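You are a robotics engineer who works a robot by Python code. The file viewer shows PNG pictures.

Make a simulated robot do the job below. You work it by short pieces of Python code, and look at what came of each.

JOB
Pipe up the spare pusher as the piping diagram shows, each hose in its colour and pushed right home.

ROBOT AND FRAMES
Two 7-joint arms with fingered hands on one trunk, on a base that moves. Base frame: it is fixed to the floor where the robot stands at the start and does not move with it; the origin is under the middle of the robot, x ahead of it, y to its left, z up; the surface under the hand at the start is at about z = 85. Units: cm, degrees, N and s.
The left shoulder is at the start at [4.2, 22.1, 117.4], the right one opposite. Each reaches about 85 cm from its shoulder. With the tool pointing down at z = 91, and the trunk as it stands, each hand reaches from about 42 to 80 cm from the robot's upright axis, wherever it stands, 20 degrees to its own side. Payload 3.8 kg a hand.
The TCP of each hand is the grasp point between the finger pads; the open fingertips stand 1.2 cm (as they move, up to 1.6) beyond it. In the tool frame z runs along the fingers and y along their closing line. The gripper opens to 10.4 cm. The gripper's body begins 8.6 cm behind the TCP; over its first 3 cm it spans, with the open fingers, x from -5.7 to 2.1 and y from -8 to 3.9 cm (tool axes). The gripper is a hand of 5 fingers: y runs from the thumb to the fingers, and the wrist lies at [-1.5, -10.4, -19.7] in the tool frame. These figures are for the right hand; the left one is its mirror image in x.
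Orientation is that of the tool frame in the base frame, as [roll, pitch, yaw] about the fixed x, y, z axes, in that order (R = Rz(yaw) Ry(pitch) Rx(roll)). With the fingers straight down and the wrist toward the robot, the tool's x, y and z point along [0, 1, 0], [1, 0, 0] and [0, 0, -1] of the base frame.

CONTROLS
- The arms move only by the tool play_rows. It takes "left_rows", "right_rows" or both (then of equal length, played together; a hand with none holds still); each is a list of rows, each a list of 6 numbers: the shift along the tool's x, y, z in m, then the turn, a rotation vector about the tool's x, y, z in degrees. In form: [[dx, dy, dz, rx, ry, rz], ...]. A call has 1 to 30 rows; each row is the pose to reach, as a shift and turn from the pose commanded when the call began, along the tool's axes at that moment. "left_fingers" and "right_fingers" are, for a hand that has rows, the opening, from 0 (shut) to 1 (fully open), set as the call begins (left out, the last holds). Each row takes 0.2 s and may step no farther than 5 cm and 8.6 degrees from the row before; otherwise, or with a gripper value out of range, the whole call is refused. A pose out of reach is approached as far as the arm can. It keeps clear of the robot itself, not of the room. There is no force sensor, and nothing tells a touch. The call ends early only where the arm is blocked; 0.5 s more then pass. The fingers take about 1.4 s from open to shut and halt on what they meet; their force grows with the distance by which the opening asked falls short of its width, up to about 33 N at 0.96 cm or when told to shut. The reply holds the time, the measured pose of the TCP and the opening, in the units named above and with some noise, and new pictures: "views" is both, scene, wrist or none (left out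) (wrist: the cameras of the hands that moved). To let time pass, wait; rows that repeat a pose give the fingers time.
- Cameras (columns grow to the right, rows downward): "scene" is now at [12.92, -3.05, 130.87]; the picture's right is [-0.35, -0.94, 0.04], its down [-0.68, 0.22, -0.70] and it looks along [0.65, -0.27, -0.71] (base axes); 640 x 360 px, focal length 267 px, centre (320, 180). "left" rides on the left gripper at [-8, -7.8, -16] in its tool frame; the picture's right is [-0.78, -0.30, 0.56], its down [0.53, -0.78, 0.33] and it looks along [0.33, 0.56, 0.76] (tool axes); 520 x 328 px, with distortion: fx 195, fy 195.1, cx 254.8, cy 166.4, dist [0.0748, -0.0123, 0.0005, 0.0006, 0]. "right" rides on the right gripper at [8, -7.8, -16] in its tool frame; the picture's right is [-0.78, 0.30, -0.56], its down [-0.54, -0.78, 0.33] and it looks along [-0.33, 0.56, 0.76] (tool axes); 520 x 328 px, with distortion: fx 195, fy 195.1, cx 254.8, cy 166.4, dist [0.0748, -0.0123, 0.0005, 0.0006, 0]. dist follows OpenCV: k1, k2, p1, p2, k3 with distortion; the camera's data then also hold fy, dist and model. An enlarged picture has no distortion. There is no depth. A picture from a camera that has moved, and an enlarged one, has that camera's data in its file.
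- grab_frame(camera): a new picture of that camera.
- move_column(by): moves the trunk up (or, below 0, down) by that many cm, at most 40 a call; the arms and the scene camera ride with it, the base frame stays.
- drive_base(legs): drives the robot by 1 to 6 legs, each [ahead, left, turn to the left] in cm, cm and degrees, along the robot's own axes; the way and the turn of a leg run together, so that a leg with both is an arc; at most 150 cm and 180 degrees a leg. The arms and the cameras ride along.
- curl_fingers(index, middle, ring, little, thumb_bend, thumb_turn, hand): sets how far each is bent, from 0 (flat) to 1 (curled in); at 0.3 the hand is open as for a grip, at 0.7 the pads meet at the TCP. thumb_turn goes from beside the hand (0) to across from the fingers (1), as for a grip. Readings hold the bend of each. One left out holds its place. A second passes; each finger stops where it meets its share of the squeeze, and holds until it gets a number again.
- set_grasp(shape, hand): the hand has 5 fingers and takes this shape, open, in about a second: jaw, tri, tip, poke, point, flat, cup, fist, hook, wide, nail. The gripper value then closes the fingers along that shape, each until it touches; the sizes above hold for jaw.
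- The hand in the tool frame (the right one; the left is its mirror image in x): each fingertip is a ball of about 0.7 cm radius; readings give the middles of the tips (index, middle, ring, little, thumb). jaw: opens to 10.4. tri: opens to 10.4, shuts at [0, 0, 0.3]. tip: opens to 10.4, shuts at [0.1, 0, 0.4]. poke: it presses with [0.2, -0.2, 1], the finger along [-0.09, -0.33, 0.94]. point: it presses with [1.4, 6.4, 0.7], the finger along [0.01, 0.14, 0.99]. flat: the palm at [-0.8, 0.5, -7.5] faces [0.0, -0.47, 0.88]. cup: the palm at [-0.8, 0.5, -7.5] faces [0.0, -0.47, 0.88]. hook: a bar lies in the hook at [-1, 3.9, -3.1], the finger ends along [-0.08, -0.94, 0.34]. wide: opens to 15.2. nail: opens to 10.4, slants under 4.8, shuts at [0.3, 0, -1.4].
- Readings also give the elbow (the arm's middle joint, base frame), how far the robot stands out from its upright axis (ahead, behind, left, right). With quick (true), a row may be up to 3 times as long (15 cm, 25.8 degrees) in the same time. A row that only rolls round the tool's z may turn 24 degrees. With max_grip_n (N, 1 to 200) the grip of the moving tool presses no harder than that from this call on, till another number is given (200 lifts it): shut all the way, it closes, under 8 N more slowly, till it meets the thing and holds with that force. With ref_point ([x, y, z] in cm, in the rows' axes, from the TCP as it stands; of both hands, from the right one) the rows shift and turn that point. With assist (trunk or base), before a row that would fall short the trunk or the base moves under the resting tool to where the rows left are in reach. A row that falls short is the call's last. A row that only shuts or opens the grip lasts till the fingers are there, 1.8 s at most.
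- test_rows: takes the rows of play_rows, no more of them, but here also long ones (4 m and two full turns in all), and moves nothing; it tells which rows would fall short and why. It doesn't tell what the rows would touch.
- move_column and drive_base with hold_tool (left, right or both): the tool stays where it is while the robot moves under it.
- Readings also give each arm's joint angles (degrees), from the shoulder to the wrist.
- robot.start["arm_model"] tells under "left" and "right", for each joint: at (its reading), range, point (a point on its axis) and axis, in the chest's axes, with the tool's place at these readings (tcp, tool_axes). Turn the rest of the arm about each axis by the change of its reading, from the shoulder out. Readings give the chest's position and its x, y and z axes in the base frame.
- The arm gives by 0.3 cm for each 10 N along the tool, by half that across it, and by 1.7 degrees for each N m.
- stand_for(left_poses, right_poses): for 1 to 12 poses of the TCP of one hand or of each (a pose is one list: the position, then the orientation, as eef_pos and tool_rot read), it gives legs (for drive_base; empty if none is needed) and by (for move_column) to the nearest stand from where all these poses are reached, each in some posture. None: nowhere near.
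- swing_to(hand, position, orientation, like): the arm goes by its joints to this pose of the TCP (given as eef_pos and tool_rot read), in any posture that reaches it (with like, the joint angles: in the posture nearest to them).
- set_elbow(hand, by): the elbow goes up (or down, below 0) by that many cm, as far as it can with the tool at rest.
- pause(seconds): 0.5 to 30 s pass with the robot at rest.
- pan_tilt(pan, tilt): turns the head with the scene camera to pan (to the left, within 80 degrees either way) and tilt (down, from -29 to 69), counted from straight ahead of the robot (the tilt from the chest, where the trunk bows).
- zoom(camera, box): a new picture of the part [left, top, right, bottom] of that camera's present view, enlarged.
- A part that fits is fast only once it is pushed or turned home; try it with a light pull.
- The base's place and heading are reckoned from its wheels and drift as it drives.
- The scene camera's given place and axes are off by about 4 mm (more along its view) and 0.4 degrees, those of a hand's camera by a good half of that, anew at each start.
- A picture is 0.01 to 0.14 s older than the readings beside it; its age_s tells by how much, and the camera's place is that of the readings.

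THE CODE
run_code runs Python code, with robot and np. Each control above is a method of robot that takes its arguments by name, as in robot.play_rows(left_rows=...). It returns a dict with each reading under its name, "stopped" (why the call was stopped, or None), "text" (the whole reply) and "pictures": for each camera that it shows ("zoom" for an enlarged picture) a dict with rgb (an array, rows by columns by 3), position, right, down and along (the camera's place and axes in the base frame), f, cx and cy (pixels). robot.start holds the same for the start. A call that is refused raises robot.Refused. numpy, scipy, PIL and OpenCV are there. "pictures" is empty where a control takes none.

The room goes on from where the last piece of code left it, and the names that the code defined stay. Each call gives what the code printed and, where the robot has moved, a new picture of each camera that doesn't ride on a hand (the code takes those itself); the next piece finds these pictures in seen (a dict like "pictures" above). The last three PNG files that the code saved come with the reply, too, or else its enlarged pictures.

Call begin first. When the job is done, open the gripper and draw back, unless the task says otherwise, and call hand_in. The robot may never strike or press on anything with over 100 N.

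Request:
begin()

```text
The code runs in /workdir/runs/start0.
time: 0.0
left_eef_pos: [50.72, 5.8, 118.52]
left_tool_rot: [-180.0, 0.0, 90.0]
left_gripper_width: 10.37
left_shape: jaw
left_bend: [0.3, 0.3, 0.3, 0.3, 0.3, 0.97]
left_fingertips: [[-0.54, 5.79, 0.3], [1.13, 5.95, 0.45], [2.85, 5.99, 0.02], [4.31, 5.74, -1.88], [-0.01, -5.85, 0.26]]
left_joint angles: [91.2, 21.8, -47.5, 100.5, 52.1, -115.2, 54.9]
left_elbow: [31.85, 30.93, 116.71]
right_eef_pos: [39.85, -36.14, 125.39]
right_tool_rot: [179.9, -0.1, 90.1]
right_gripper_width: 10.35
right_shape: jaw
right_bend: [0.3, 0.3, 0.3, 0.3, 0.3, 0.97]
right_fingertips: [[0.56, 5.76, 0.33], [-1.16, 5.85, 0.37], [-2.82, 5.85, -0.02], [-4.29, 5.66, -1.9], [0.02, -5.95, 0.18]]
right_joint angles: [83.6, 70.1, -20.1, 109.9, 82.2, -115.2, 28.3]
right_elbow: [15.57, -49.26, 117.48]
trunk travel left (down, up): [-25.0, 20.6]
robot x, y, heading: [0.16, -0.12, -0.1]
stands out: [58.4, 31.6, 38.3, 56.7]
chest position: [0.29, 0.12, 117.74]
chest axes: [[0.9936, 0.0, -0.113], [0.0, 1.0, 0.0001], [0.113, -0.0001, 0.9936]]
head pan, tilt: [-20.7, 39.5]
at 0 s; pictures: scene
```

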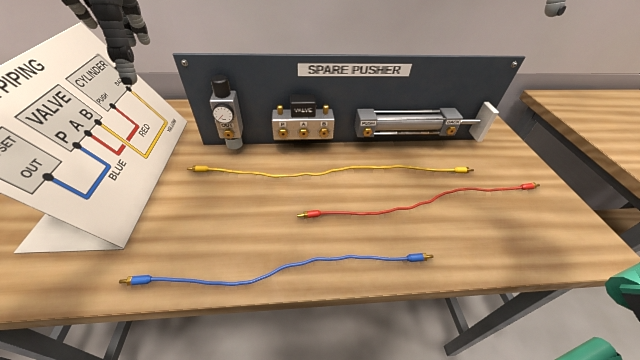

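```python
from PIL import Image
import cv2, json
print(robot.start.keys())
p=robot.start['pictures']['scene']
print({k:v for k,v in p.items() if k!='rgb'})
print(robot.start['arm_model'])
def save(p,name):
    Image.fromarray(p['rgb']).save(name)
z=robot.zoom(camera='scene',box=[0,20,220,260]); save(z['pictures']['zoom'],'a.png')
print({k:v for k,v in z['pictures']['zoom'].items() if k!='rgb'}, z['pictures']['zoom']['rgb'].shape)
z=robot.zoom(camera='scene',box=[190,60,350,160]); save(z['pictures']['zoom'],'b.png')
z=robot.zoom(camera='scene',box=[340,60,510,160]); save(z['pictures']['zoom'],'c.png')
```

```text
dict_keys(['stopped', 'text', 'time', 'left_eef_pos', 'left_tool_rot', 'left_gripper_width', 'left_shape', 'left_bend', 'left_fingertips', 'left_joint angles', 'left_elbow', 'right_eef_pos', 'right_tool_rot', 'right_gripper_width', 'right_shape', 'right_bend', 'right_fingertips', 'right_joint angles', 'right_elbow', 'trunk travel left (down, up)', 'robot x, y, heading', 'stands out', 'chest position', 'chest axes', 'head pan, tilt', 'pictures', 'arm_model'])
{'position': array([ 12.92,  -3.05, 130.87]), 'right': array([-0.3508, -0.9356,  0.0398]), 'down': array([-0.6788,  0.2248, -0.6991]), 'along': array([ 0.6451, -0.2723, -0.7139]), 'f': 266.7, 'cx': 320.0, 'cy': 180.0, 'age_s': 0.021}
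{'left': {'at': [91.24, 21.79, -47.49, 100.54, 52.11, -115.17, 54.93], 'range': [[-66.0, 170.0], [-23.0, 147.0], [-147.0, 147.0], [2.0, 144.0], [-164.0, 164.0], [-115.0, 115.0], [-172.0, 172.0]], 'point': [[3.97, 15.22, 0.02], [3.97, 22.12, 0.02], [12.1, 25.37, 0.2], [31.84, 30.93, 2.63], [35.57, 23.87, 10.05], [37.46, 7.35, 24.91], [41.25, 7.35, 20.92]], 'axis': [[0.0, -1.0, 0.0001], [-0.0218, 0.0001, 0.9998], [-0.9283, -0.3712, -0.0202], [0.2668, -0.6275, -0.7314], [-0.0847, 0.7408, -0.6664], [-0.5938, -0.5746, -0.5632], [-0.6882, 0.0, 0.7255]], 'slides': [False, False, False, False, False, False, False], 'tcp': [50.07, 5.85, 6.49], 'tool_axes': [[-0.0001, 1.0, -0.0001], [0.9936, 0.0001, 0.113], [0.113, 0.0, -0.9936]]}, 'right': {'at': [83.6, 70.13, -20.1, 109.91, 82.22, -115.17, 28.34], 'range': [[-66.0, 170.0], [-23.0, 147.0], [-147.0, 147.0], [2.0, 144.0], [-164.0, 164.0], [-115.0, 115.0], [-172.0, 172.0]], 'point': [[3.97, -15.2, 0.02], [3.97, -22.1, 0.03], [6.93, -30.34, -0.31], [15.09, -49.22, 1.58], [19.45, -47.2, 11.36], [25.81, -37.61, 30.47], [29.6, -37.61, 26.48]], 'axis': [[0.0, -1.0, 0.0001], [-0.1113, -0.0001, -0.9938], [0.3378, -0.9405, -0.0377], [-0.8395, -0.3191, 0.4398], [0.2852, 0.4302, 0.8565], [0.3447, -0.8799, 0.3272], [0.6882, -0.0002, -0.7255]], 'slides': [False, False, False, False, False, False, False], 'tcp': [38.42, -36.11, 12.05], 'tool_axes': [[-0.0003, 1.0, -0.0006], [0.9936, 0.0004, 0.113], [0.113, -0.0006, -0.9936]]}}
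{'position': array([ 12.92,  -3.05, 130.87]), 'right': array([-0.3508, -0.9356,  0.0398]), 'down': array([-0.6788,  0.2248, -0.6991]), 'along': array([ 0.6451, -0.2723, -0.7139]), 'f': 400.1, 'cx': 480.0, 'cy': 240.0, 'age_s': 0.021} (360, 640, 3)
at 0 s; pictures: a.png, b.png, c.png
```

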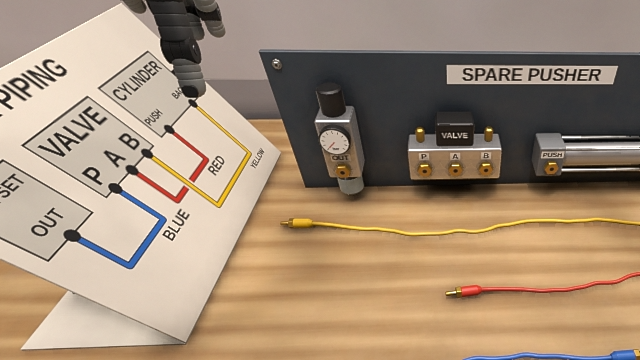

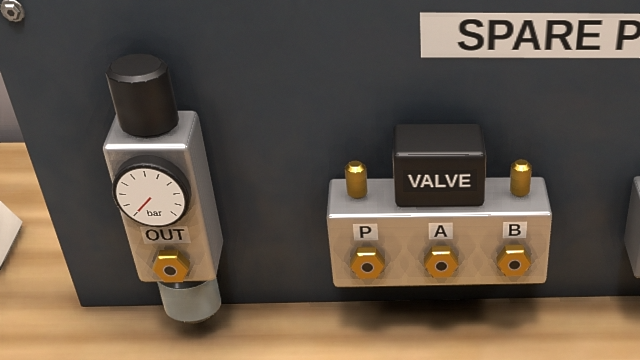

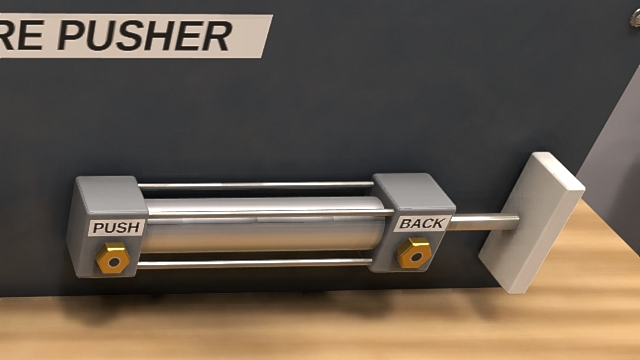

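```python
z=robot.zoom(camera='scene',box=[20,60,200,220]); save(z['pictures']['zoom'],'a.png')
l=robot.grab_frame(camera='left'); r=robot.grab_frame(camera='right')
print(l['pictures'].keys())
pl=l['pictures']['left']; pr=r['pictures']['right']
print({k:v for k,v in pl.items() if k!='rgb'})
print({k:v for k,v in pr.items() if k!='rgb'})
Image.fromarray(np.hstack([pl['rgb'],pr['rgb']])).save('b.png')
z=robot.zoom(camera='scene',box=[105,255,185,300]); save(z['pictures']['zoom'],'c.png')
print(z['text'])
```

```text
dict_keys(['left'])
{'position': array([ 42.99,  -2.17, 134.59]), 'right': array([-0.2962, -0.7763, -0.5565]), 'down': array([-0.7775,  0.5344, -0.3317]), 'along': array([ 0.5549,  0.3344, -0.7617]), 'f': 195.0, 'cx': 254.8, 'cy': 166.4, 'fy': 195.1, 'dist': array([ 0.0748, -0.0123,  0.0005,  0.0006,  0.    ]), 'model': 'radial', 'age_s': 0.014}
{'position': array([ 32.06, -28.05, 141.37]), 'right': array([ 0.2965, -0.7754,  0.5575]), 'down': array([-0.7767, -0.5355, -0.3317]), 'along': array([ 0.5558, -0.3346, -0.761 ]), 'f': 195.0, 'cx': 254.8, 'cy': 166.4, 'fy': 195.1, 'dist': array([ 0.0748, -0.0123,  0.0005,  0.0006,  0.    ]), 'model': 'radial', 'age_s': 0.04}
8.00 times; it has an f, cx and cy of its own
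at 0 s; pictures: a.png, b.png, c.png
```

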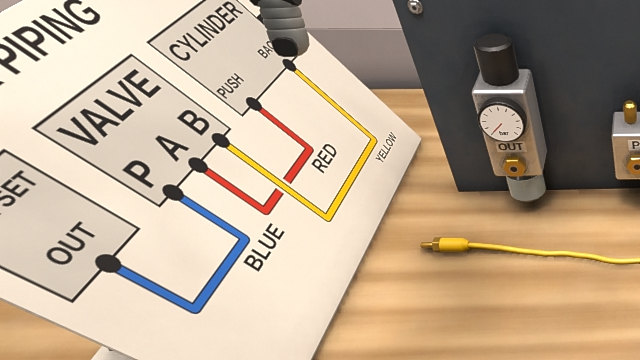

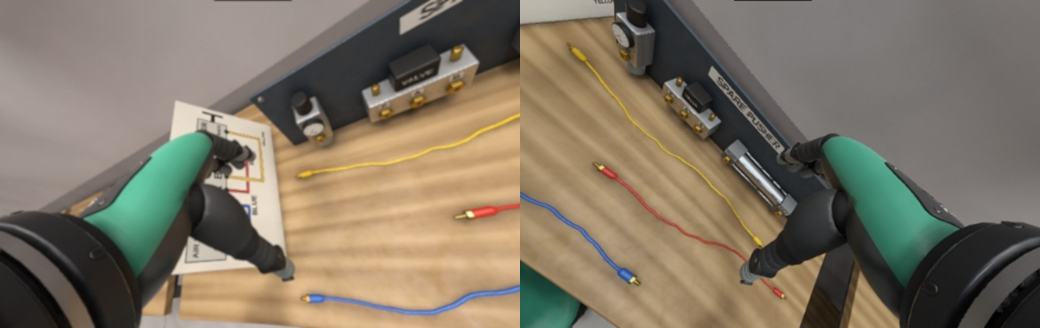

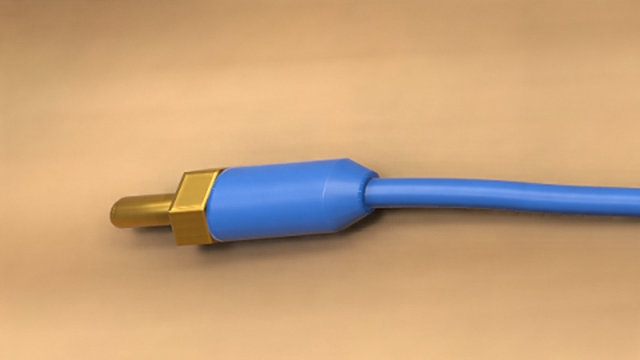

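```python
from scipy.spatial.transform import Rotation as Rot
np.set_printoptions(precision=2,suppress=True,linewidth=160)
def ray(p,u,v):
    if 'dist' in p and p.get('dist') is not None and np.any(p['dist']):
        K=np.array([[p['f'],0,p['cx']],[0,p.get('fy',p['f']),p['cy']],[0,0,1]])
        x,y=cv2.undistortPoints(np.array([[[u,v]]],float),K,np.array(p['dist']))[0,0]
    else:
        x=(u-p['cx'])/p['f']; y=(v-p['cy'])/p.get('fy',p['f'])
    d=p['along']+x*p['right']+y*p['down']
    return np.array(p['position'],float),d/np.linalg.norm(d)
def proj(p,X):
    d=np.array(X,float)-p['position']
    z=d@p['along']; x=d@p['right']/z; y=d@p['down']/z
    if 'dist' in p and p.get('dist') is not None and np.any(p['dist']):
        k1,k2,p1,p2,k3=p['dist']; r2=x*x+y*y; k=1+k1*r2+k2*r2*r2+k3*r2**3
        x,y=x*k+2*p1*x*y+p2*(r2+2*x*x), y*k+p1*(r2+2*y*y)+2*p2*x*y
    return np.array([p['cx']+p['f']*x,p['cy']+p.get('fy',p['f'])*y])
def onz(p,u,v,z):
    o,d=ray(p,u,v); return o+d*(z-o[2])/d[2]
def onplane(p,u,v,P0,n):
    o,d=ray(p,u,v); return o+d*((np.array(P0)-o)@n)/(d@n)
def tri(obs):
    A=np.zeros((3,3));b=np.zeros(3); rs=[]
    for p,u,v in obs:
        o,d=ray(p,u,v); M=np.eye(3)-np.outer(d,d); A+=M;b+=M@o; rs.append((o,M))
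    X=np.linalg.solve(A,b)
    return X,np.array([np.linalg.norm(M@(X-o)) for o,M in rs])
def zoom(cam,box,name=None):
    z=robot.zoom(camera=cam,box=[int(round(b)) for b in box])['pictures']['zoom']
    if name: save(z,name)
    return z
def grab(cam,name=None):
    z=robot.grab_frame(camera=cam)['pictures'][cam]
    if name: save(z,name)
    return z
s0=robot.start['pictures']['scene']
zs1=zoom('scene',[190,60,350,160])
zs2=zoom('scene',[340,60,510,160])
zl1=zoom('left',[280,30,490,160],'a.png')
zr1=zoom('right',[30,0,240,150],'b.png')
zr2=zoom('right',[140,130,330,320],'c.png')
print(zl1['rgb'].shape,zl1.keys())
```

```text
(327, 520, 3) dict_keys(['position', 'right', 'down', 'along', 'f', 'cx', 'cy', 'age_s', 'rgb'])
at 0 s; pictures: a.png, b.png, c.png
```

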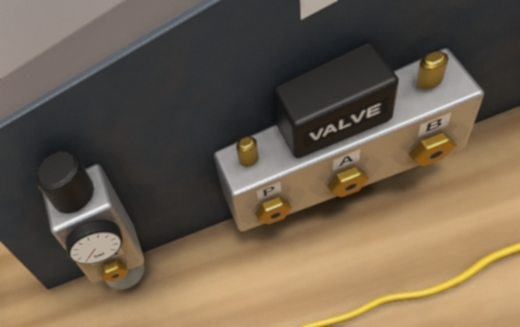

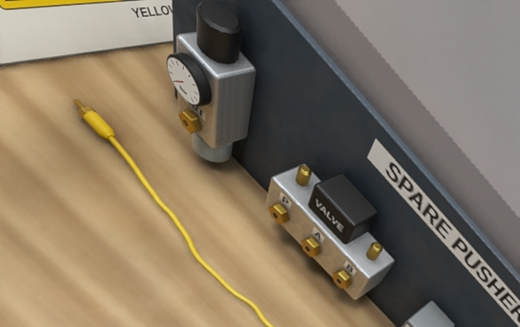

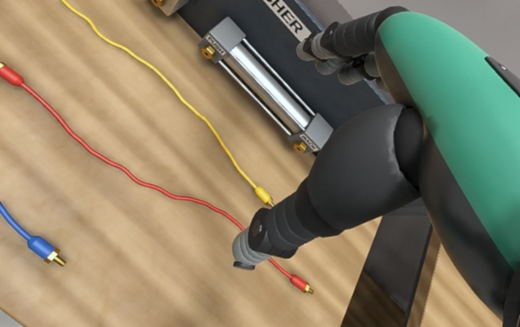

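```python
P={}
P['OUT']=tri([(zs1,170,270),(zl1,112,276),(zr1,186,124)])
P['P']=tri([(zs1,367,267),(zl1,274,214),(zr1,277,217)])
P['A']=tri([(zs1,441,266),(zl1,351,185),(zr1,309,248)])
P['B']=tri([(zs1,514,264),(zl1,437,154),(zr1,341,282)])
P['PUSH']=tri([(zs2,113,262),(zr2,208,55)])
P['BACK']=tri([(zs2,415,257),(zr2,299,149)])
for k,v in P.items(): print(k,v)
print('ytipL',tri([(s0,188,168),(zr1,76,101)]))
print('btipR',tri([(s0,433,256),(zr2,64,264)]))
print('rtipR',tri([(s0,540,185),(zr2,313,292)]))
print('rtipL',tri([(s0,297,215),(pl,455,217),(pr,75,164)]))
print('btipL',tri([(s0,119,281),(pl,301,298)]))
for n,uv in dict(tl=(173,54),tr=(525,57),bl=(204,145)).items(): print(n,onz(s0,*uv,85))
for uv in [(0,322),(636,275),(520,92),(185,100),(15,252),(125,249),(187,121)]: print(uv,onz(s0,*uv,85))
```

```text
OUT (array([69.33, -2.02, 91.97]), array([0.34, 0.21, 0.14]))
P (array([ 65.93, -14.78,  91.81]), array([0.17, 0.12, 0.13]))
A (array([ 64.48, -19.59,  92.01]), array([0.26, 0.13, 0.25]))
B (array([ 63.12, -24.51,  91.92]), array([0.12, 0.08, 0.12]))
PUSH (array([ 60.22, -35.25,  91.65]), array([0.01, 0.01]))
BACK (array([ 54.15, -56.51,  91.7 ]), array([0.06, 0.06]))
ytipL (array([67.41,  8.67, 86.09]), array([0.26, 0.26]))
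btipR (array([ 28.32, -33.58,  85.53]), array([0.1, 0.1]))
rtipR (array([ 35.68, -71.49,  85.06]), array([0.19, 0.19]))
rtipL (array([ 45.78, -12.21,  85.51]), array([0.08, 0.1 , 0.07]))
btipL (array([42.11, 20.14, 85.75]), array([0.02, 0.02]))
tl [144.02  12.47  85.  ]
tr [ 100.43 -142.24   85.  ]
bl [76.53  4.49 85.  ]
(0, 322) [41.42 36.19 85.  ]
(636, 275) [ 12.3 -68.2  85. ]
(520, 92) [  74.23 -109.09   85.  ]
(185, 100) [102.7    8.66  85.  ]
(15, 252) [54.67 38.48 85.  ]
(125, 249) [48.96 20.28 85.  ]
(187, 121) [89.77  8.4  85.  ]
at 0 s; pictures: none, as the robot has not moved
```

```python
from scipy.optimize import least_squares
AM=robot.start['arm_model']
S=dict(robot.start)
def upd(r):
    for k,v in r.items():
        if k not in('pictures',): S[k]=v
    if r.get('stopped'): print('STOPPED:',r['stopped'])
    return r
def RR(rpy): return Rot.from_euler('xyz',rpy,degrees=True).as_matrix()
def RPY(R): return Rot.from_matrix(R).as_euler('xyz',degrees=True)
def pose(h): return np.array(S[h+'_eef_pos'],float),RR(S[h+'_tool_rot'])
def chest(): return np.array(S['chest position'],float),np.array(S['chest axes'],float).T
def fk(h,q,ch=None,pts=False):
    m=AM[h]; R=np.eye(3); T=np.zeros(3); out=[]
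    for i in range(7):
        a=np.array(m['axis'][i]); p=np.array(m['point'][i])
        out.append(R@p+T)
        Ri=Rot.from_rotvec(a/np.linalg.norm(a)*np.radians(q[i]-m['at'][i])).as_matrix()
        T=T+R@(p-Ri@p); R=R@Ri
    c,C=ch if ch is not None else chest()
    X=c+C@(R@np.array(m['tcp'])+T); Rt=C@R@np.array(m['tool_axes']).T
    if pts: return X,Rt,[c+C@o for o in out]
    return X,Rt
for h in('left','right'):
    X,Rt=fk(h,S[h+'_joint angles']); print(X,RPY(Rt))
for sh in ['tip','tri','nail','fist','poke']:
    r=upd(robot.set_grasp(shape=sh,hand='left'))
    print(sh,r['left_bend'],r['left_fingertips'],r['left_gripper_width'])
r=upd(robot.set_grasp(shape='tip',hand='left'))
r=upd(robot.pan_tilt(pan=10,tilt=15))
```

```text
[ 50.79   6.   118.48] [-179.92   -0.05   90.04]
[ 39.83 -35.99 125.36] [-179.98    0.06   90.05]
tip [0.31, 0.9, 0.92, 0.92, 0.3, 0.97] [[0.08, 5.82, 0.34], [0.91, -0.37, -4.17], [2.53, -0.9, -5.0], [3.57, -0.87, -5.59], [-0.01, -5.85, 0.26]] 10.34
tri [0.31, 0.33, 0.95, 0.96, 0.3, 0.97] [[-0.75, 5.88, 0.28], [0.9, 5.5, 0.42], [2.48, -0.62, -5.41], [3.61, -0.83, -6.1], [-0.01, -5.85, 0.26]] 10.01
nail [0.3, 0.9, 0.95, 0.96, 0.3, 0.97] [[-0.02, 5.75, 0.28], [0.85, -0.4, -4.19], [2.48, -0.62, -5.41], [3.61, -0.83, -6.1], [0.03, -6.01, 0.16]] 10.34
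fist [0.97, 0.96, 0.96, 0.96, 0.88, 0.65] [[-0.61, -0.73, -5.41], [0.96, -0.83, -5.2], [2.51, -1.08, -5.66], [3.62, -1.22, -6.07], [-2.08, 1.94, -1.8]] 0.0
poke [0.7, 0.92, 0.93, 0.92, 1.0, 0.91] [[-0.19, 0.08, 0.3], [0.98, -0.38, -4.52], [2.46, -0.73, -5.13], [3.78, -0.92, -5.52], [-1.33, -0.05, -3.64]] 0.0
at 9 s; pictures: scene
```

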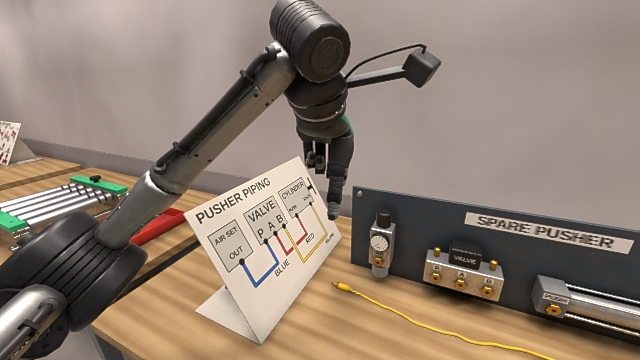

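```python
ang=np.radians(-15.6)
N=np.array([np.cos(ang),np.sin(ang),0]); T=np.array([-np.sin(ang),np.cos(ang),0]); Z=np.array([0,0,1.])
def W(n,t,z): return n*N+t*T+z*Z
def NT(X): X=np.array(X); return np.array([X@N,X@T,X[2]])
for k,v in P.items(): print(k,NT(v[0]))
def unit(v): v=np.array(v,float); return v/np.linalg.norm(v)
def rot(ax,deg): return Rot.from_rotvec(unit(ax)*np.radians(deg)).as_matrix()
def gripR(h,a,phi,roll=0,side=1):
    # plug axis a (horizontal) ; side=1: tip on index side ; phi: lean of the fingers toward a ; roll about a
    a=unit(a); sx=(1 if h=='right' else -1)*side
    dn=unit(-Z-a*(-Z@a))
    z=dn*np.cos(np.radians(phi))+a*np.sin(np.radians(phi))
    x=sx*(a*np.cos(np.radians(phi))-dn*np.sin(np.radians(phi)))
    y=np.cross(z,x)
    return rot(a,roll)@np.column_stack([x,y,z])
def ik(h,X,R,q0,ch=None,reg=0.003):
    lim=np.array(AM[h]['range']); q0=np.clip(q0,lim[:,0]+1.01,lim[:,1]-1.01)
    def f(q):
        x,r=fk(h,q,ch)
        return np.r_[x-X,Rot.from_matrix(r@R.T).as_rotvec()*30,reg*(q-q0)]
    s=least_squares(f,q0,bounds=(lim[:,0]+1,lim[:,1]-1),max_nfev=60)
    return s.x,np.linalg.norm(s.fun[:6])
def margin(h,q):
    lim=np.array(AM[h]['range']); return np.min(np.minimum(q-lim[:,0],lim[:,1]-q))
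def ikm(h,X,R,ch=None,n=6):
    rng=np.random.default_rng(0); lim=np.array(AM[h]['range']); res=[]
    for i in range(n):
        q0=np.array(S[h+'_joint angles']) if i==0 else np.r_[rng.uniform([20,10,-60,50],[90,60,40,100]),rng.uniform(lim[4:,0],lim[4:,1])*.7]
        q,e=ik(h,X,R,q0,ch)
        if e<0.3: res.append(q)
    return res
import time
t0=time.time()
for h in('right','left'):
  for port in ('OUT','A','BACK'):
    for phi,roll in((20,0),(35,0),(35,30 if h=='right' else -30)):
        X=P[port][0]-2.2*N
        R=gripR(h,N,phi,roll)
        q,e=ik(h,X,R,np.array(S[h+'_joint angles']))
        print(h,port,phi,roll,q.round(0),round(e,2),'f',NT(R@[0,.6,.8]))
print(time.time()-t0)
```

```text
OUT [67.32 16.7  91.97]
P [67.47  3.5  91.81]
A [67.38 -1.53 92.01]
B [67.38 -6.64 91.92]
PUSH [ 67.48 -17.76  91.65]
BACK [ 67.35 -39.86  91.7 ]
right OUT 20 0 [ 89. -22. -88.  14.  46. -99. 146.] 3.77 f [ 0.27 -0.6  -0.75]
right OUT 35 0 [ 86. -22. -89.  18.  36. -97. 158.] 1.76 f [ 0.46 -0.6  -0.66]
right OUT 35 30 [ 70.  -3. -54.  56.  16. -97. 165.] 0.01 f [ 0.46 -0.19 -0.87]
right A 20 0 [  55.   -8.  -17.   64.  -37. -114.  114.] 0.01 f [ 0.27 -0.6  -0.75]
right A 35 0 [  52.    6.  -37.   76.  -21. -114.  133.] 0.01 f [ 0.46 -0.6  -0.66]
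right A 35 30 [  51.   24.  -39.   92.   16. -104.  155.] 0.0 f [ 0.46 -0.19 -0.87]
right BACK 20 0 [ 45.  66. -36.  89.  30. -95. 121.] 0.0 f [ 0.27 -0.6  -0.75]
right BACK 35 0 [ 35.  75. -36.  99.  26. -84. 140.] 0.0 f [ 0.46 -0.6  -0.66]
right BACK 35 30 [ 19.  41.  20.  93.  25. -90. 108.] 0.0 f [ 0.46 -0.19 -0.87]
left OUT 20 0 [ 82. -17. -69.  29.  21. -92. 124.] 0.01 f [ 0.27  0.6  -0.75]
left OUT 35 0 [ 73.  -5. -68.  55.   8. -94. 137.] 0.0 f [ 0.46  0.6  -0.66]
left OUT 35 -30 [ 65.   3. -49.  65.  20. -86. 136.] 0.0 f [ 0.46  0.19 -0.87]
left A 20 0 [ 87. -22. -90.  41.  43. -94. 142.] 7.07 f [ 0.27  0.6  -0.75]
left A 35 0 [ 83. -22. -90.  44.  30. -92. 153.] 4.8 f [ 0.46  0.6  -0.66]
left A 35 -30 [ 78. -22. -68.  38.  30. -80. 152.] 0.01 f [ 0.46  0.19 -0.87]
left BACK 20 0 [ 84. -22. -90.  63.  44. -82. 159.] 32.6 f [ 0.27  0.6  -0.75]
left BACK 35 0 [ 78. -22. -90.  65.  27. -81. 164.] 31.29 f [ 0.46  0.6  -0.66]
left BACK 35 -30 [ 78. -22. -86.  60.  41. -65. 171.] 25.34 f [ 0.46  0.19 -0.87]
3.854853630065918
at 9 s; pictures: none, as the robot has not moved
```

```python
r=upd(robot.move_column(by=10)); print(r['text'])
ims=[]
for pan,tilt in((-75,55),(45,55)):
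    r=upd(robot.pan_tilt(pan=pan,tilt=tilt)); ims.append(r['pictures']['scene']['rgb'])
Image.fromarray(np.vstack(ims)).save('a.png')
r=upd(robot.pan_tilt(pan=-15,tilt=69)); save(r['pictures']['scene'],'b.png')
r=upd(robot.pan_tilt(pan=-15,tilt=45))
```

```text
time: 12.3
left_eef_pos: [50.79, 5.77, 128.42]
left_tool_rot: [-179.7, 0.0, 89.9]
left_gripper_width: 9.55
left_shape: tip
left_bend: [0.32, 0.93, 0.95, 0.96, 0.34, 0.97]
left_fingertips: [[0.01, 5.61, 0.28], [0.92, -0.35, -4.69], [2.55, -0.74, -5.51], [3.68, -0.97, -6.11], [0.09, -5.88, 0.18]]
left_joint angles: [82.8, 18.0, -43.7, 96.1, 45.1, -115.0, 49.2]
left_elbow: [30.28, 29.25, 125.66]
right_eef_pos: [39.77, -36.07, 135.37]
right_tool_rot: [-179.7, 0.0, 90.2]
right_gripper_width: 10.35
right_shape: jaw
right_bend: [0.3, 0.3, 0.3, 0.3, 0.3, 0.97]
right_fingertips: [[0.56, 5.76, 0.33], [-1.16, 5.85, 0.37], [-2.82, 5.85, -0.02], [-4.29, 5.66, -1.9], [0.02, -5.95, 0.18]]
right_joint angles: [77.6, 66.2, -20.2, 107.2, 77.4, -115.0, 26.4]
right_elbow: [14.86, -48.4, 127.43]
trunk travel left (down, up): [-35.0, 10.6]
robot x, y, heading: [0.16, -0.12, -0.1]
stands out: [57.3, 31.6, 36.6, 56.0]
chest position: [-2.17, -0.03, 128.15]
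chest axes: [[0.9995, 0.0, -0.0304], [0.0, 1.0, 0.0001], [0.0304, -0.0001, 0.9995]]
head pan, tilt: [10.0, 14.9]
at 21 s; pictures: scene, a.png, b.png
```

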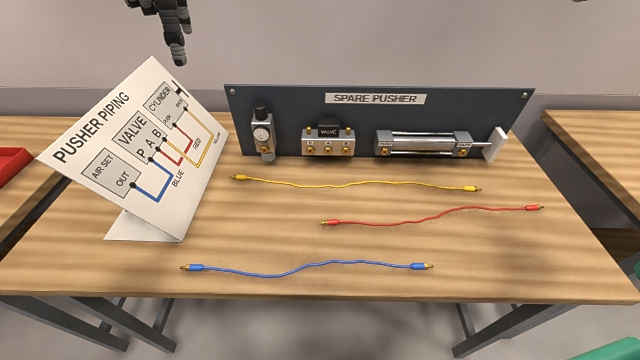

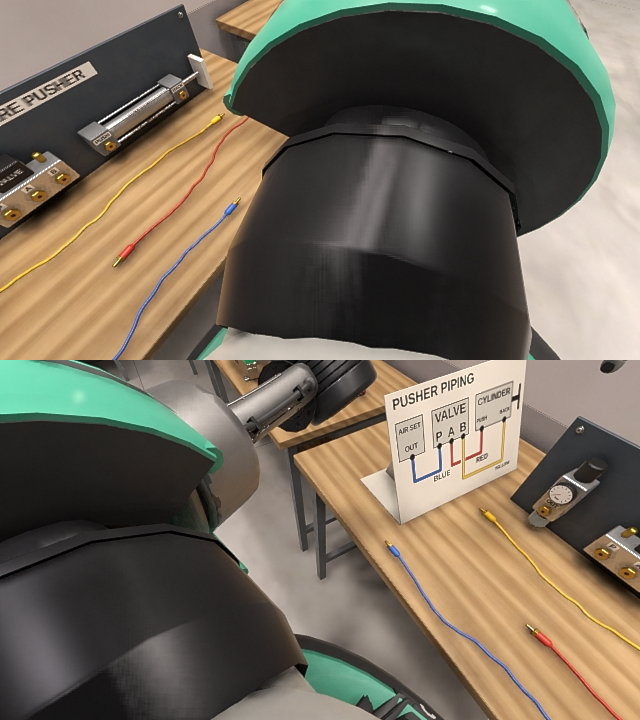

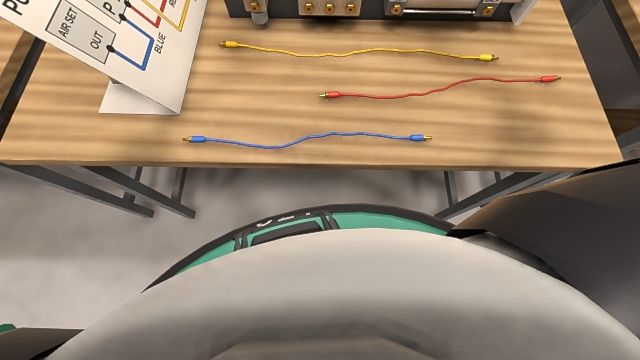

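```python
s1=seen['scene']
print({k:v for k,v in s1.items() if k!='rgb'})
for n,uv in dict(fl=(0,292),fr=(640,302)).items(): print(n,NT(onz(s1,*uv,85)))
r=upd(robot.pan_tilt(pan=-15,tilt=69)); s2=r['pictures']['scene']
for uv in [(190,215),(150,215),(440,218),(320,205),(150,285),(450,228)]: print(uv,NT(onz(s2,*uv,0)),NT(onz(s2,*uv,25)))
r=upd(robot.pan_tilt(pan=-15,tilt=45)); s1=r['pictures']['scene']
cs={'yL':(240,177),'yR':(471,188),'rL':(330,222),'rR':(533,207),'bL':(192,267),'bR':(421,266)}
zz={}
for k,(u,v) in cs.items():
    zz[k]=zoom('scene',[u-32,v-18,u+32,v+18])
ks=list(cs)
Image.fromarray(np.vstack([np.hstack([zz[ks[i]]['rgb'],zz[ks[i+1]]['rgb']]) for i in (0,2,4)])).save('a.png')
```

```text
{'position': array([  9.24,  -2.14, 141.34]), 'right': array([-0.26, -0.97,  0.01]), 'down': array([-0.7 ,  0.18, -0.69]), 'along': array([ 0.66, -0.18, -0.73]), 'f': 266.7, 'cx': 320.0, 'cy': 180.0, 'age_s': 0.027}
fl [29.68 66.08 85.  ]
fr [ 29.29 -65.32  85.  ]
(190, 215) [35.83 67.76  0.  ] [30.59 55.6  25.  ]
(150, 215) [35.6  88.64  0.  ] [30.4  72.71 25.  ]
(440, 218) [ 35.69 -63.65   0.  ] [ 30.48 -52.09  25.  ]
(320, 205) [42.   -0.39  0.  ] [35.65 -0.25 25.  ]
(150, 285) [ 1.51 81.05  0.  ] [ 2.47 66.49 25.  ]
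(450, 228) [ 30.48 -68.12   0.  ] [ 26.21 -55.76  25.  ]
at 28 s; pictures: scene, a.png
```

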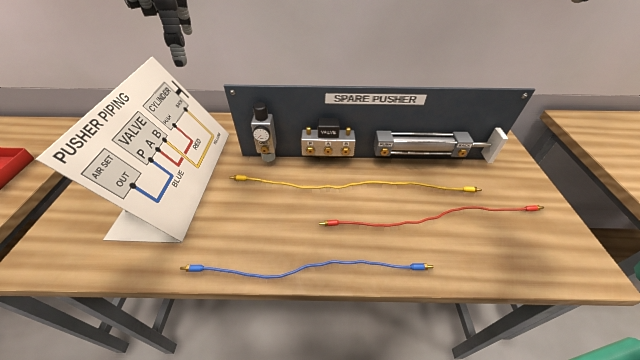

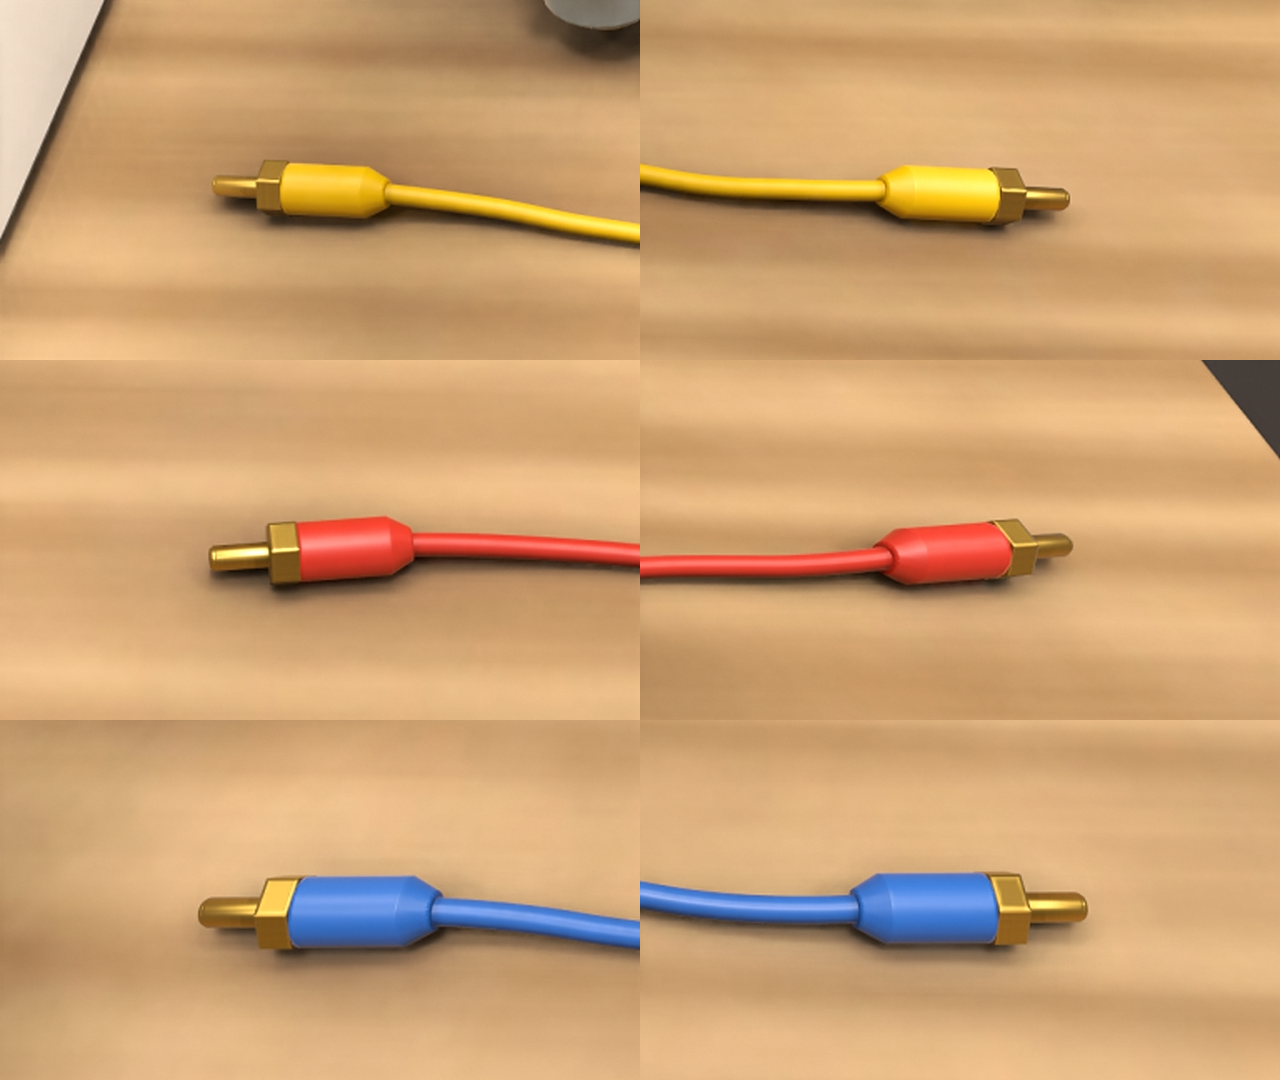

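```python
pp={'yL':((213,185),(387,193)),'yR':((1070-640,198),(884-640,190)),'rL':((209,558-360),(414,545-360)),'rR':((1072-640,543-360),(887-640,558-360)),'bL':((199,912-720),(437,909-720)),'bR':((1087-640,907-720),(856-640,909-720))}
for k,(a,b) in pp.items():
    A=NT(onz(zz[k],*a,85.8));B=NT(onz(zz[k],*b,85.8)); d=A-B
    print(k,A,B,'len',np.linalg.norm(d).round(2),'ang from n',np.degrees(np.arctan2(d[1],d[0])).round(1))
z=zz['rL']
pts=[(209,198),(268,194),(300,192),(391,186),(414,185)]
X=[onz(z,*p,85.8) for p in pts]; print([np.linalg.norm(x-X[0]).round(2) for x in X])
dist=(X[2]-z['position'])@z['along']; print('cm/px',dist/z['f'],'body',60*dist/z['f'],'stem',27*dist/z['f'],'hose',22*dist/z['f'])
for ks_ in ('y','r','b'): pass
zv=zoom('scene',[300,120,360,160],'a.png')
zo=zoom('scene',[225,100,305,165],'b.png')
```

```text
yL [62.42 26.58 85.8 ] [62.19 21.52 85.8 ] len 5.06 ang from n 87.4
yR [ 58.89 -44.66  85.8 ] [ 59.1  -39.56  85.8 ] len 5.1 ang from n -92.4
rL [46.95  0.61 85.8 ] [47.41 -4.49 85.8 ] len 5.12 ang from n 95.2
rR [ 52.99 -58.64  85.8 ] [ 52.42 -53.47  85.8 ] len 5.2 ang from n -83.7
bL [35.03 30.66 85.8 ] [35.16 25.53 85.8 ] len 5.13 ang from n 91.5
bR [ 36.1  -24.77  85.8 ] [ 35.99 -19.66  85.8 ] len 5.1 ang from n -88.7
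[np.float64(0.0), np.float64(1.47), np.float64(2.27), np.float64(4.54), np.float64(5.12)]
cm/px 0.024840334409377798 body 1.490420064562668 stem 0.6706890290532006 hose 0.5464873570063116
at 30 s; pictures: a.png, b.png
```

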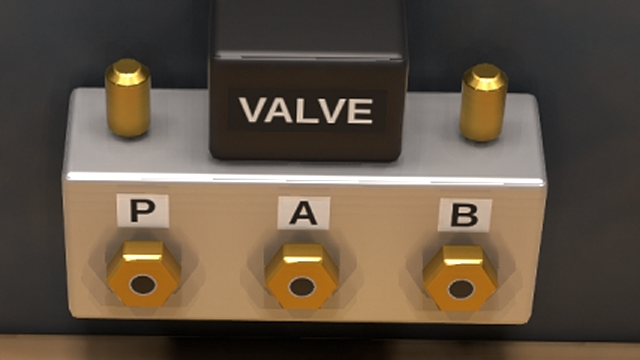

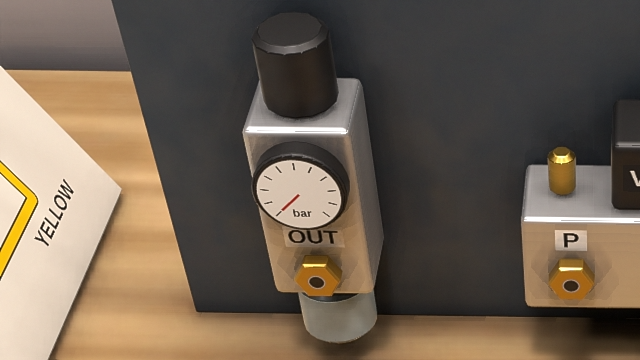

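```python
c0,C0=chest(); b0=np.array(S['robot x, y, heading'])
crel=rot(Z,-b0[2])@(c0-np.array([b0[0],b0[1],0])); Crel=rot(Z,-b0[2])@C0
def chest_at(n,t,hd=0,dz=0):
    Rz=rot(Z,-15.6+hd); return W(n,t,dz)+Rz@crel, Rz@Crel
qd=np.array([40,30,-20,90,0,-80,40.])
for dz in(0,8):
  ch=chest_at(-3,0,0,dz)
  for n in (35,47,62):
    for dt in (0,-20,-40):
        q,e=ik('right',W(n,dt,86),gripR('right',T,15),qd,ch); print('pick',dz,n,dt,q.round(0),round(e,1))
  for roll in (0,25):
    for dt in (-10,-25,-40):
        q,e=ik('right',W(64,dt,92),gripR('right',N,15,roll),np.array([40,30,-20,90,0,-80,130.]),ch); print('ins',dz,roll,dt,q.round(0),round(e,1))
```

```text
pick 0 35 0 [  5.  21. -43. 116.  -2. -68.  56.] 0.0
pick 0 35 -20 [-15.  43. -12. 123.  26. -53.  37.] 0.0
pick 0 35 -40 [ 12.  92. -53. 105.  82.  -9.  20.] 0.0
pick 0 47 0 [ 20.  11. -37.  93.   7. -63.  45.] 0.0
pick 0 47 -20 [ 10.  32. -19.  99.  32. -57.  26.] 0.0
pick 0 47 -40 [  9.  31.  11.  82.  51. -63. -13.] 0.0
pick 0 62 0 [ 47.  -5. -27.  43.  13. -47.  28.] 0.0
pick 0 62 -20 [ 40.  14. -16.  54.  32. -52.   6.] 0.0
pick 0 62 -40 [ 61.  23.   4.  12.  44. -48. -37.] 0.4
ins 0 0 -10 [ 71. -15. -52.  11.   4. -82. 126.] 2.4
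ins 0 0 -25 [ 63.   1. -35.  27.  -9. -83. 114.] 0.0
ins 0 0 -40 [ 63.  15. -31.  27.  -5. -73. 103.] 0.0
ins 0 25 -10 [ 67.  -8. -24.  22.   3. -78. 116.] 0.0
ins 0 25 -25 [ 59.  10. -23.  38.  10. -82. 105.] 0.0
ins 0 25 -40 [ 72.  17. -20.  12.  15. -67.  88.] 0.4
pick 8 35 0 [  2.  18. -44. 103.  -7. -55.  57.] 0.0
pick 8 35 -20 [-10.  44. -24. 109.  21. -39.  43.] 0.0
pick 8 35 -40 [-21.  49.   3.  92.  71. -35.  -9.] 0.0
pick 8 47 0 [ 18.   9. -38.  79.   4. -50.  45.] 0.0
pick 8 47 -20 [ 11.  30. -25.  86.  31. -44.  24.] 0.0
pick 8 47 -40 [ 12.  28.   8.  67.  54. -53. -23.] 0.0
pick 8 62 0 [ 56. -11. -31.  11.  21. -25.  24.] 1.0
pick 8 62 -20 [ 46.   7. -10.  28.  35. -37. -10.] 0.0
pick 8 62 -40 [ 54.  23. -13.  11.  66. -38. -41.] 3.4
ins 8 0 -10 [ 65. -14. -60.  11.   9. -74. 131.] 4.6
ins 8 0 -25 [ 64.  -2. -45.  11.  -1. -68. 121.] 1.8
ins 8 0 -40 [ 64.  11. -44.  11.   3. -59. 110.] 1.9
ins 8 25 -10 [ 66.  -8. -43.  11.  19. -64. 120.] 1.8
ins 8 25 -25 [ 65.   4. -28.  12.  13. -62. 105.] 0.6
ins 8 25 -40 [ 64.  17. -20.  11.  15. -57.  90.] 2.4
at 30 s; pictures: none, as the robot has not moved
```

```python
r=upd(robot.move_column(by=-7)); print(S['chest position'],S['chest axes'],S['right_eef_pos'],S['left_eef_pos'])
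c0,C0=chest(); b0=np.array(S['robot x, y, heading'])
crel=rot(Z,-b0[2])@(c0-np.array([b0[0],b0[1],0])); Crel=rot(Z,-b0[2])@C0
for hd,tb in((20,25),(30,20),(30,30)):
  ch=chest_at(-1,tb,hd)
  print('stand',hd,tb)
  for nm,(n,t) in dict(yL=(62.3,23.3),rL=(47.2,-2.7),bL=(35,27.3)).items():
        q,e=ik('right',W(n,t,86),gripR('right',T,15),qd,ch); print(' pick',nm,q.round(0),round(e,1))
  for roll in (0,25):
    for nm in ('OUT','A','B'):
        q,e=ik('right',P[nm][0]-3*N,gripR('right',N,15,roll),np.array([40,30,-20,90,0,-80,130.]),ch); print(' ins',roll,nm,q.round(0),round(e,1))
```

```text
[-0.52, -0.05, 120.8] [[0.9965, 0.0, -0.0831], [0.0, 1.0, 0.0], [0.0831, 0.0, 0.9965]] [39.88, -36.18, 128.46] [50.77, 5.84, 121.69]
stand 20 25
 pick yL [ 26.  24. -14.  95.  18. -71.  41.] 0.0
 pick rL [-14.  14.  40. 124.  40. -78.   2.] 0.0
 pick bL [ -6.  30. -32. 141.  -9. -85.  68.] 0.0
 ins 0 OUT [  47.    3.  -10.   72.  -34. -114.  107.] 0.0
 ins 0 A [  38.   41.  -20.   86.    6. -112.  114.] 0.0
 ins 0 B [  34.   47.  -16.   87.    9. -108.  112.] 0.0
 ins 25 OUT [  44.   23.  -17.   83.   13. -112.  125.] 0.0
 ins 25 A [  31.   42.   -2.   87.   25. -106.  112.] 0.0
 ins 25 B [  28.   45.    3.   85.   27. -103.  107.] 0.0
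stand 30 20
 pick yL [ 20.  27.  -8. 100.  14. -74.  47.] 0.0
 pick rL [-22.   5.  47. 132.  38. -77.   5.] 0.0
 pick bL [ -7.  27. -32. 140. -15. -90.  74.] 0.0
 ins 0 OUT [  75.   42.  -77.   78.   47. -114.  154.] 0.0
 ins 0 A [  33.   59.  -26.   95.   26. -114.  132.] 0.0
 ins 0 B [  19.   51.   -2.   96.   11. -113.  117.] 0.0
 ins 25 OUT [  40.   33.  -17.   90.   22. -114.  136.] 0.0
 ins 25 A [  18.   41.   13.   97.   22. -111.  114.] 0.0
 ins 25 B [  14.   42.   22.   95.   22. -109.  108.] 0.0
stand 30 30
 pick yL [  8.  30.   8. 106.  23. -72.  36.] 0.0
 pick rL [-15.   6.  64. 121.  47. -84. -12.] 0.0
 pick bL [-30.  18.  -7. 143.  -9. -72.  55.] 4.2
 ins 0 OUT [  60.   57.  -60.   90.   39. -114.  146.] 0.0
 ins 0 A [  12.   51.    8.   95.   10. -109.  111.] 0.0
 ins 0 B [   6.   50.   18.   94.    8. -105.  104.] 0.0
 ins 25 OUT [  27.   37.    1.   96.   20. -114.  123.] 0.0
 ins 25 A [  12.   42.   29.   93.   21. -107.  101.] 0.0
 ins 25 B [  10.   43.   35.   88.   21. -104.   94.] 0.0
at 34 s; pictures: scene
```

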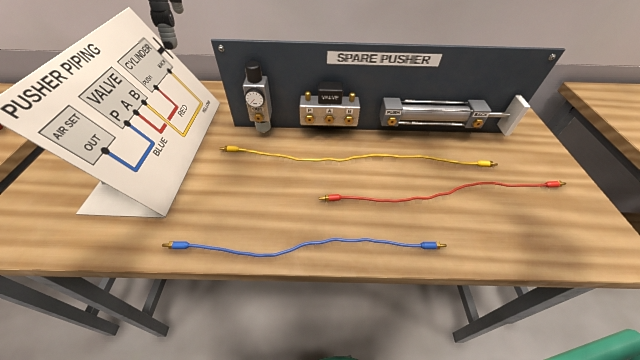

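```python
def rows_for(X0,R0,way,step=2.5,astep=5.0,ease=True):
    rows=[];Xa,Ra=X0,R0
    for Xb,Rb in way:
        rv=Rot.from_matrix(Rb@Ra.T).as_rotvec()
        n=int(max(1,np.ceil(max(np.linalg.norm(Xb-Xa)/step,np.degrees(np.linalg.norm(rv))/astep))))
        for i in range(1,n+1):
            s=i/n
            if ease and len(way)==1 and n>3: s=0.5*s+0.5*(0.5-0.5*np.cos(np.pi*s))
            rows.append((Xa+(Xb-Xa)*s,Rot.from_rotvec(rv*s).as_matrix()@Ra))
        Xa,Ra=Xb,Rb
    return rows
def rel(X0,R0,poses):
    return [[float(v) for v in np.r_[R0.T@(X-X0)/100,np.degrees(Rot.from_matrix(R0.T@R).as_rotvec())]] for X,R in poses]
def path(h,way,step=2.5,astep=5.0,fingers=None,test=False,**kw):
    X0,R0=pose(h); ps=rows_for(X0,R0,[(np.array(X,float),R) for X,R in way],step,astep)
    if test:
        idx=np.unique(np.linspace(0,len(ps)-1,min(30,len(ps))).round().astype(int))
        return robot.test_rows(**{h+'_rows':rel(X0,R0,[ps[i] for i in idx])})['text']
    while ps:
        ch,ps=ps[:30],ps[30:]
        a={h+'_rows':rel(X0,R0,ch)}; a.update(kw)
        if fingers is not None: a[h+'_fingers']=float(fingers)
        r=upd(robot.play_rows(**a))
        if r.get('stopped'): print(r['text'][:600]); break
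        X0,R0=ch[-1]
    X,R=pose(h); Xt,Rt=way[-1]
    e=np.linalg.norm(X-Xt); ea=np.degrees(Rot.from_matrix(R@Rt.T).magnitude())
    print(h,'at',NT(X),'err %.2f cm %.1f deg'%(e,ea),'q',np.round(S[h+'_joint angles']),'w',S[h+'_gripper_width'])
    return r
def move(h,X=None,R=None,**kw):
    X0,R0=pose(h)
    return path(h,[(X0 if X is None else np.array(X,float),R0 if R is None else R)],**kw)
def shift(h,d,**kw):
    X0,R0=pose(h); return path(h,[(X0+np.array(d,float),R0)],**kw)
def fingers(h,v,n=1,**kw):
    r=upd(robot.play_rows(**{h+'_rows':[[0]*6]*n,h+'_fingers':float(v)},**kw)); print('w',S[h+'_gripper_width'],S[h+'_fingertips']); return r
def goto_base(n,t,hd):
    x,y,h0=S['robot x, y, heading']; tgt=W(n,t,0); d=rot(Z,-h0)@(tgt-np.array([x,y,0]))
    legs=[[float(d[0]),float(d[1]),0.0]]
    dh=-15.6+hd-h0
    if abs(dh)>0.5: legs.append([0.0,0.0,float(dh)])
    r=upd(robot.drive_base(legs=legs)); b=S['robot x, y, heading']; print('base',NT([b[0],b[1],0]),b[2]+15.6); return r
print('card top',NT(tri([(s0,77,24),(s1,153,56)])[0]))
print(move('left',[36,38,122],test=True))
move('left',[36,38,122])
```

```text
card top [ 83.33  46.88 111.05]
every row is in reach
left fingertips at the last pose, as now bent (base frame): [[41.5, 38.0, 121.5], [35.5, 38.9, 126.5], [35.2, 40.5, 127.3], [35.0, 41.7, 127.9], [30.0, 38.0, 121.6]]
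left at [ 24.45  46.22 121.89] err 0.13 cm 0.3 deg q [ 92.  98. -46. 122.  97. -91.  26.] w 9.55
at 39 s; pictures: scene
```

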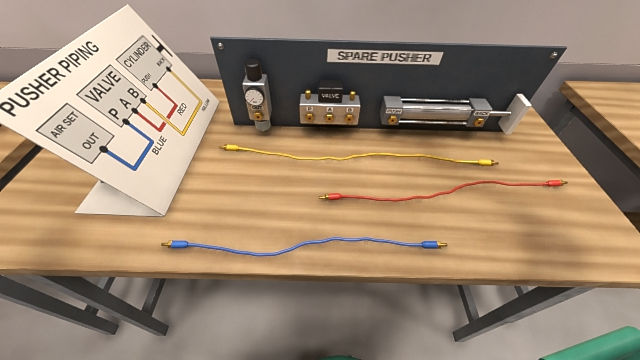

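```python
upd(robot.move_column(by=5))
goto_base(-2,20,20)
print(S['chest position'],S['chest axes'],S['stands out'])
r=upd(robot.set_grasp(shape='tri',hand='right'))
for v in (0.4,0.15,0.0,0.35):
    fingers('right',v); print(S['right_bend'])
r=upd(robot.pan_tilt(pan=-25,tilt=42))
```

```text
base [-2.08 20.38  0.  ] 20.3
[1.61, 19.68, 125.95] [[0.9961, 0.0761, -0.0439], [-0.0761, 0.9971, 0.0015], [0.0439, 0.0019, 0.999]] [47.4, 35.9, 57.8, 56.2]
w 4.03 [[0.87, 2.76, 0.34], [-0.8, 2.81, 0.47], [-2.51, -0.68, -5.48], [-3.58, -0.81, -6.25], [0.01, -2.81, 0.25]]
[0.54, 0.54, 0.95, 0.96, 0.55, 1.0]
w 1.56 [[0.91, 1.52, 0.4], [-0.92, 1.34, 0.38], [-2.51, -0.68, -5.48], [-3.68, -0.84, -6.22], [-0.07, -1.5, 0.19]]
[0.64, 0.64, 0.95, 0.96, 0.64, 1.0]
w 0.0 [[0.9, 0.25, 0.39], [-0.85, 0.16, 0.25], [-2.55, -0.66, -5.69], [-3.59, -0.8, -6.33], [-0.03, -0.42, 0.24]]
[0.71, 0.71, 0.96, 0.97, 0.7, 1.0]
w 3.65 [[0.92, 2.49, 0.42], [-0.82, 2.61, 0.44], [-2.47, -0.74, -5.69], [-3.6, -0.8, -6.19], [-0.06, -2.58, 0.3]]
[0.56, 0.56, 0.95, 0.96, 0.55, 1.0]
at 54 s; pictures: scene
```

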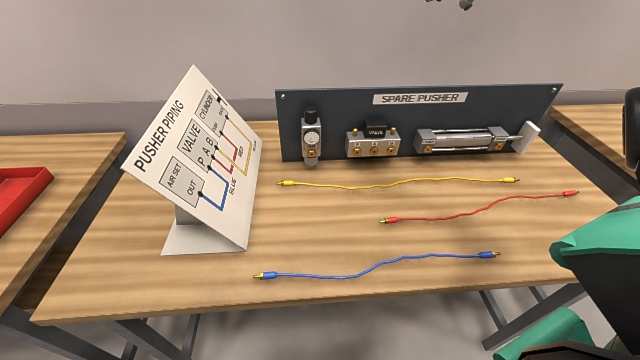

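```python
Rp=gripR('right',T,15)
print(move('right',W(46,5,104),Rp,test=True))
move('right',W(46,5,104),Rp)
g=grab('right','a.png'); 
s=grab('scene'); u,v=proj(s,pose('right')[0]); print(u,v)
zoom('scene',[u-80,v-65,u+80,v+25],'b.png')
```

```text
every row is in reach
right fingertips at the last pose, as now bent (base frame): [[48.2, -7.4, 103.9], [47.9, -9.0, 103.4], [43.8, -11.1, 108.8], [43.5, -12.3, 109.1], [43.1, -6.9, 103.7]]
right at [ 45.74   5.07 103.89] err 0.29 cm 0.4 deg q [ 43. 102. -50. 138.  58. -50.  79.] w 3.7
374.94678002800896 171.36483044127647
at 60 s; pictures: scene, a.png, b.png
```

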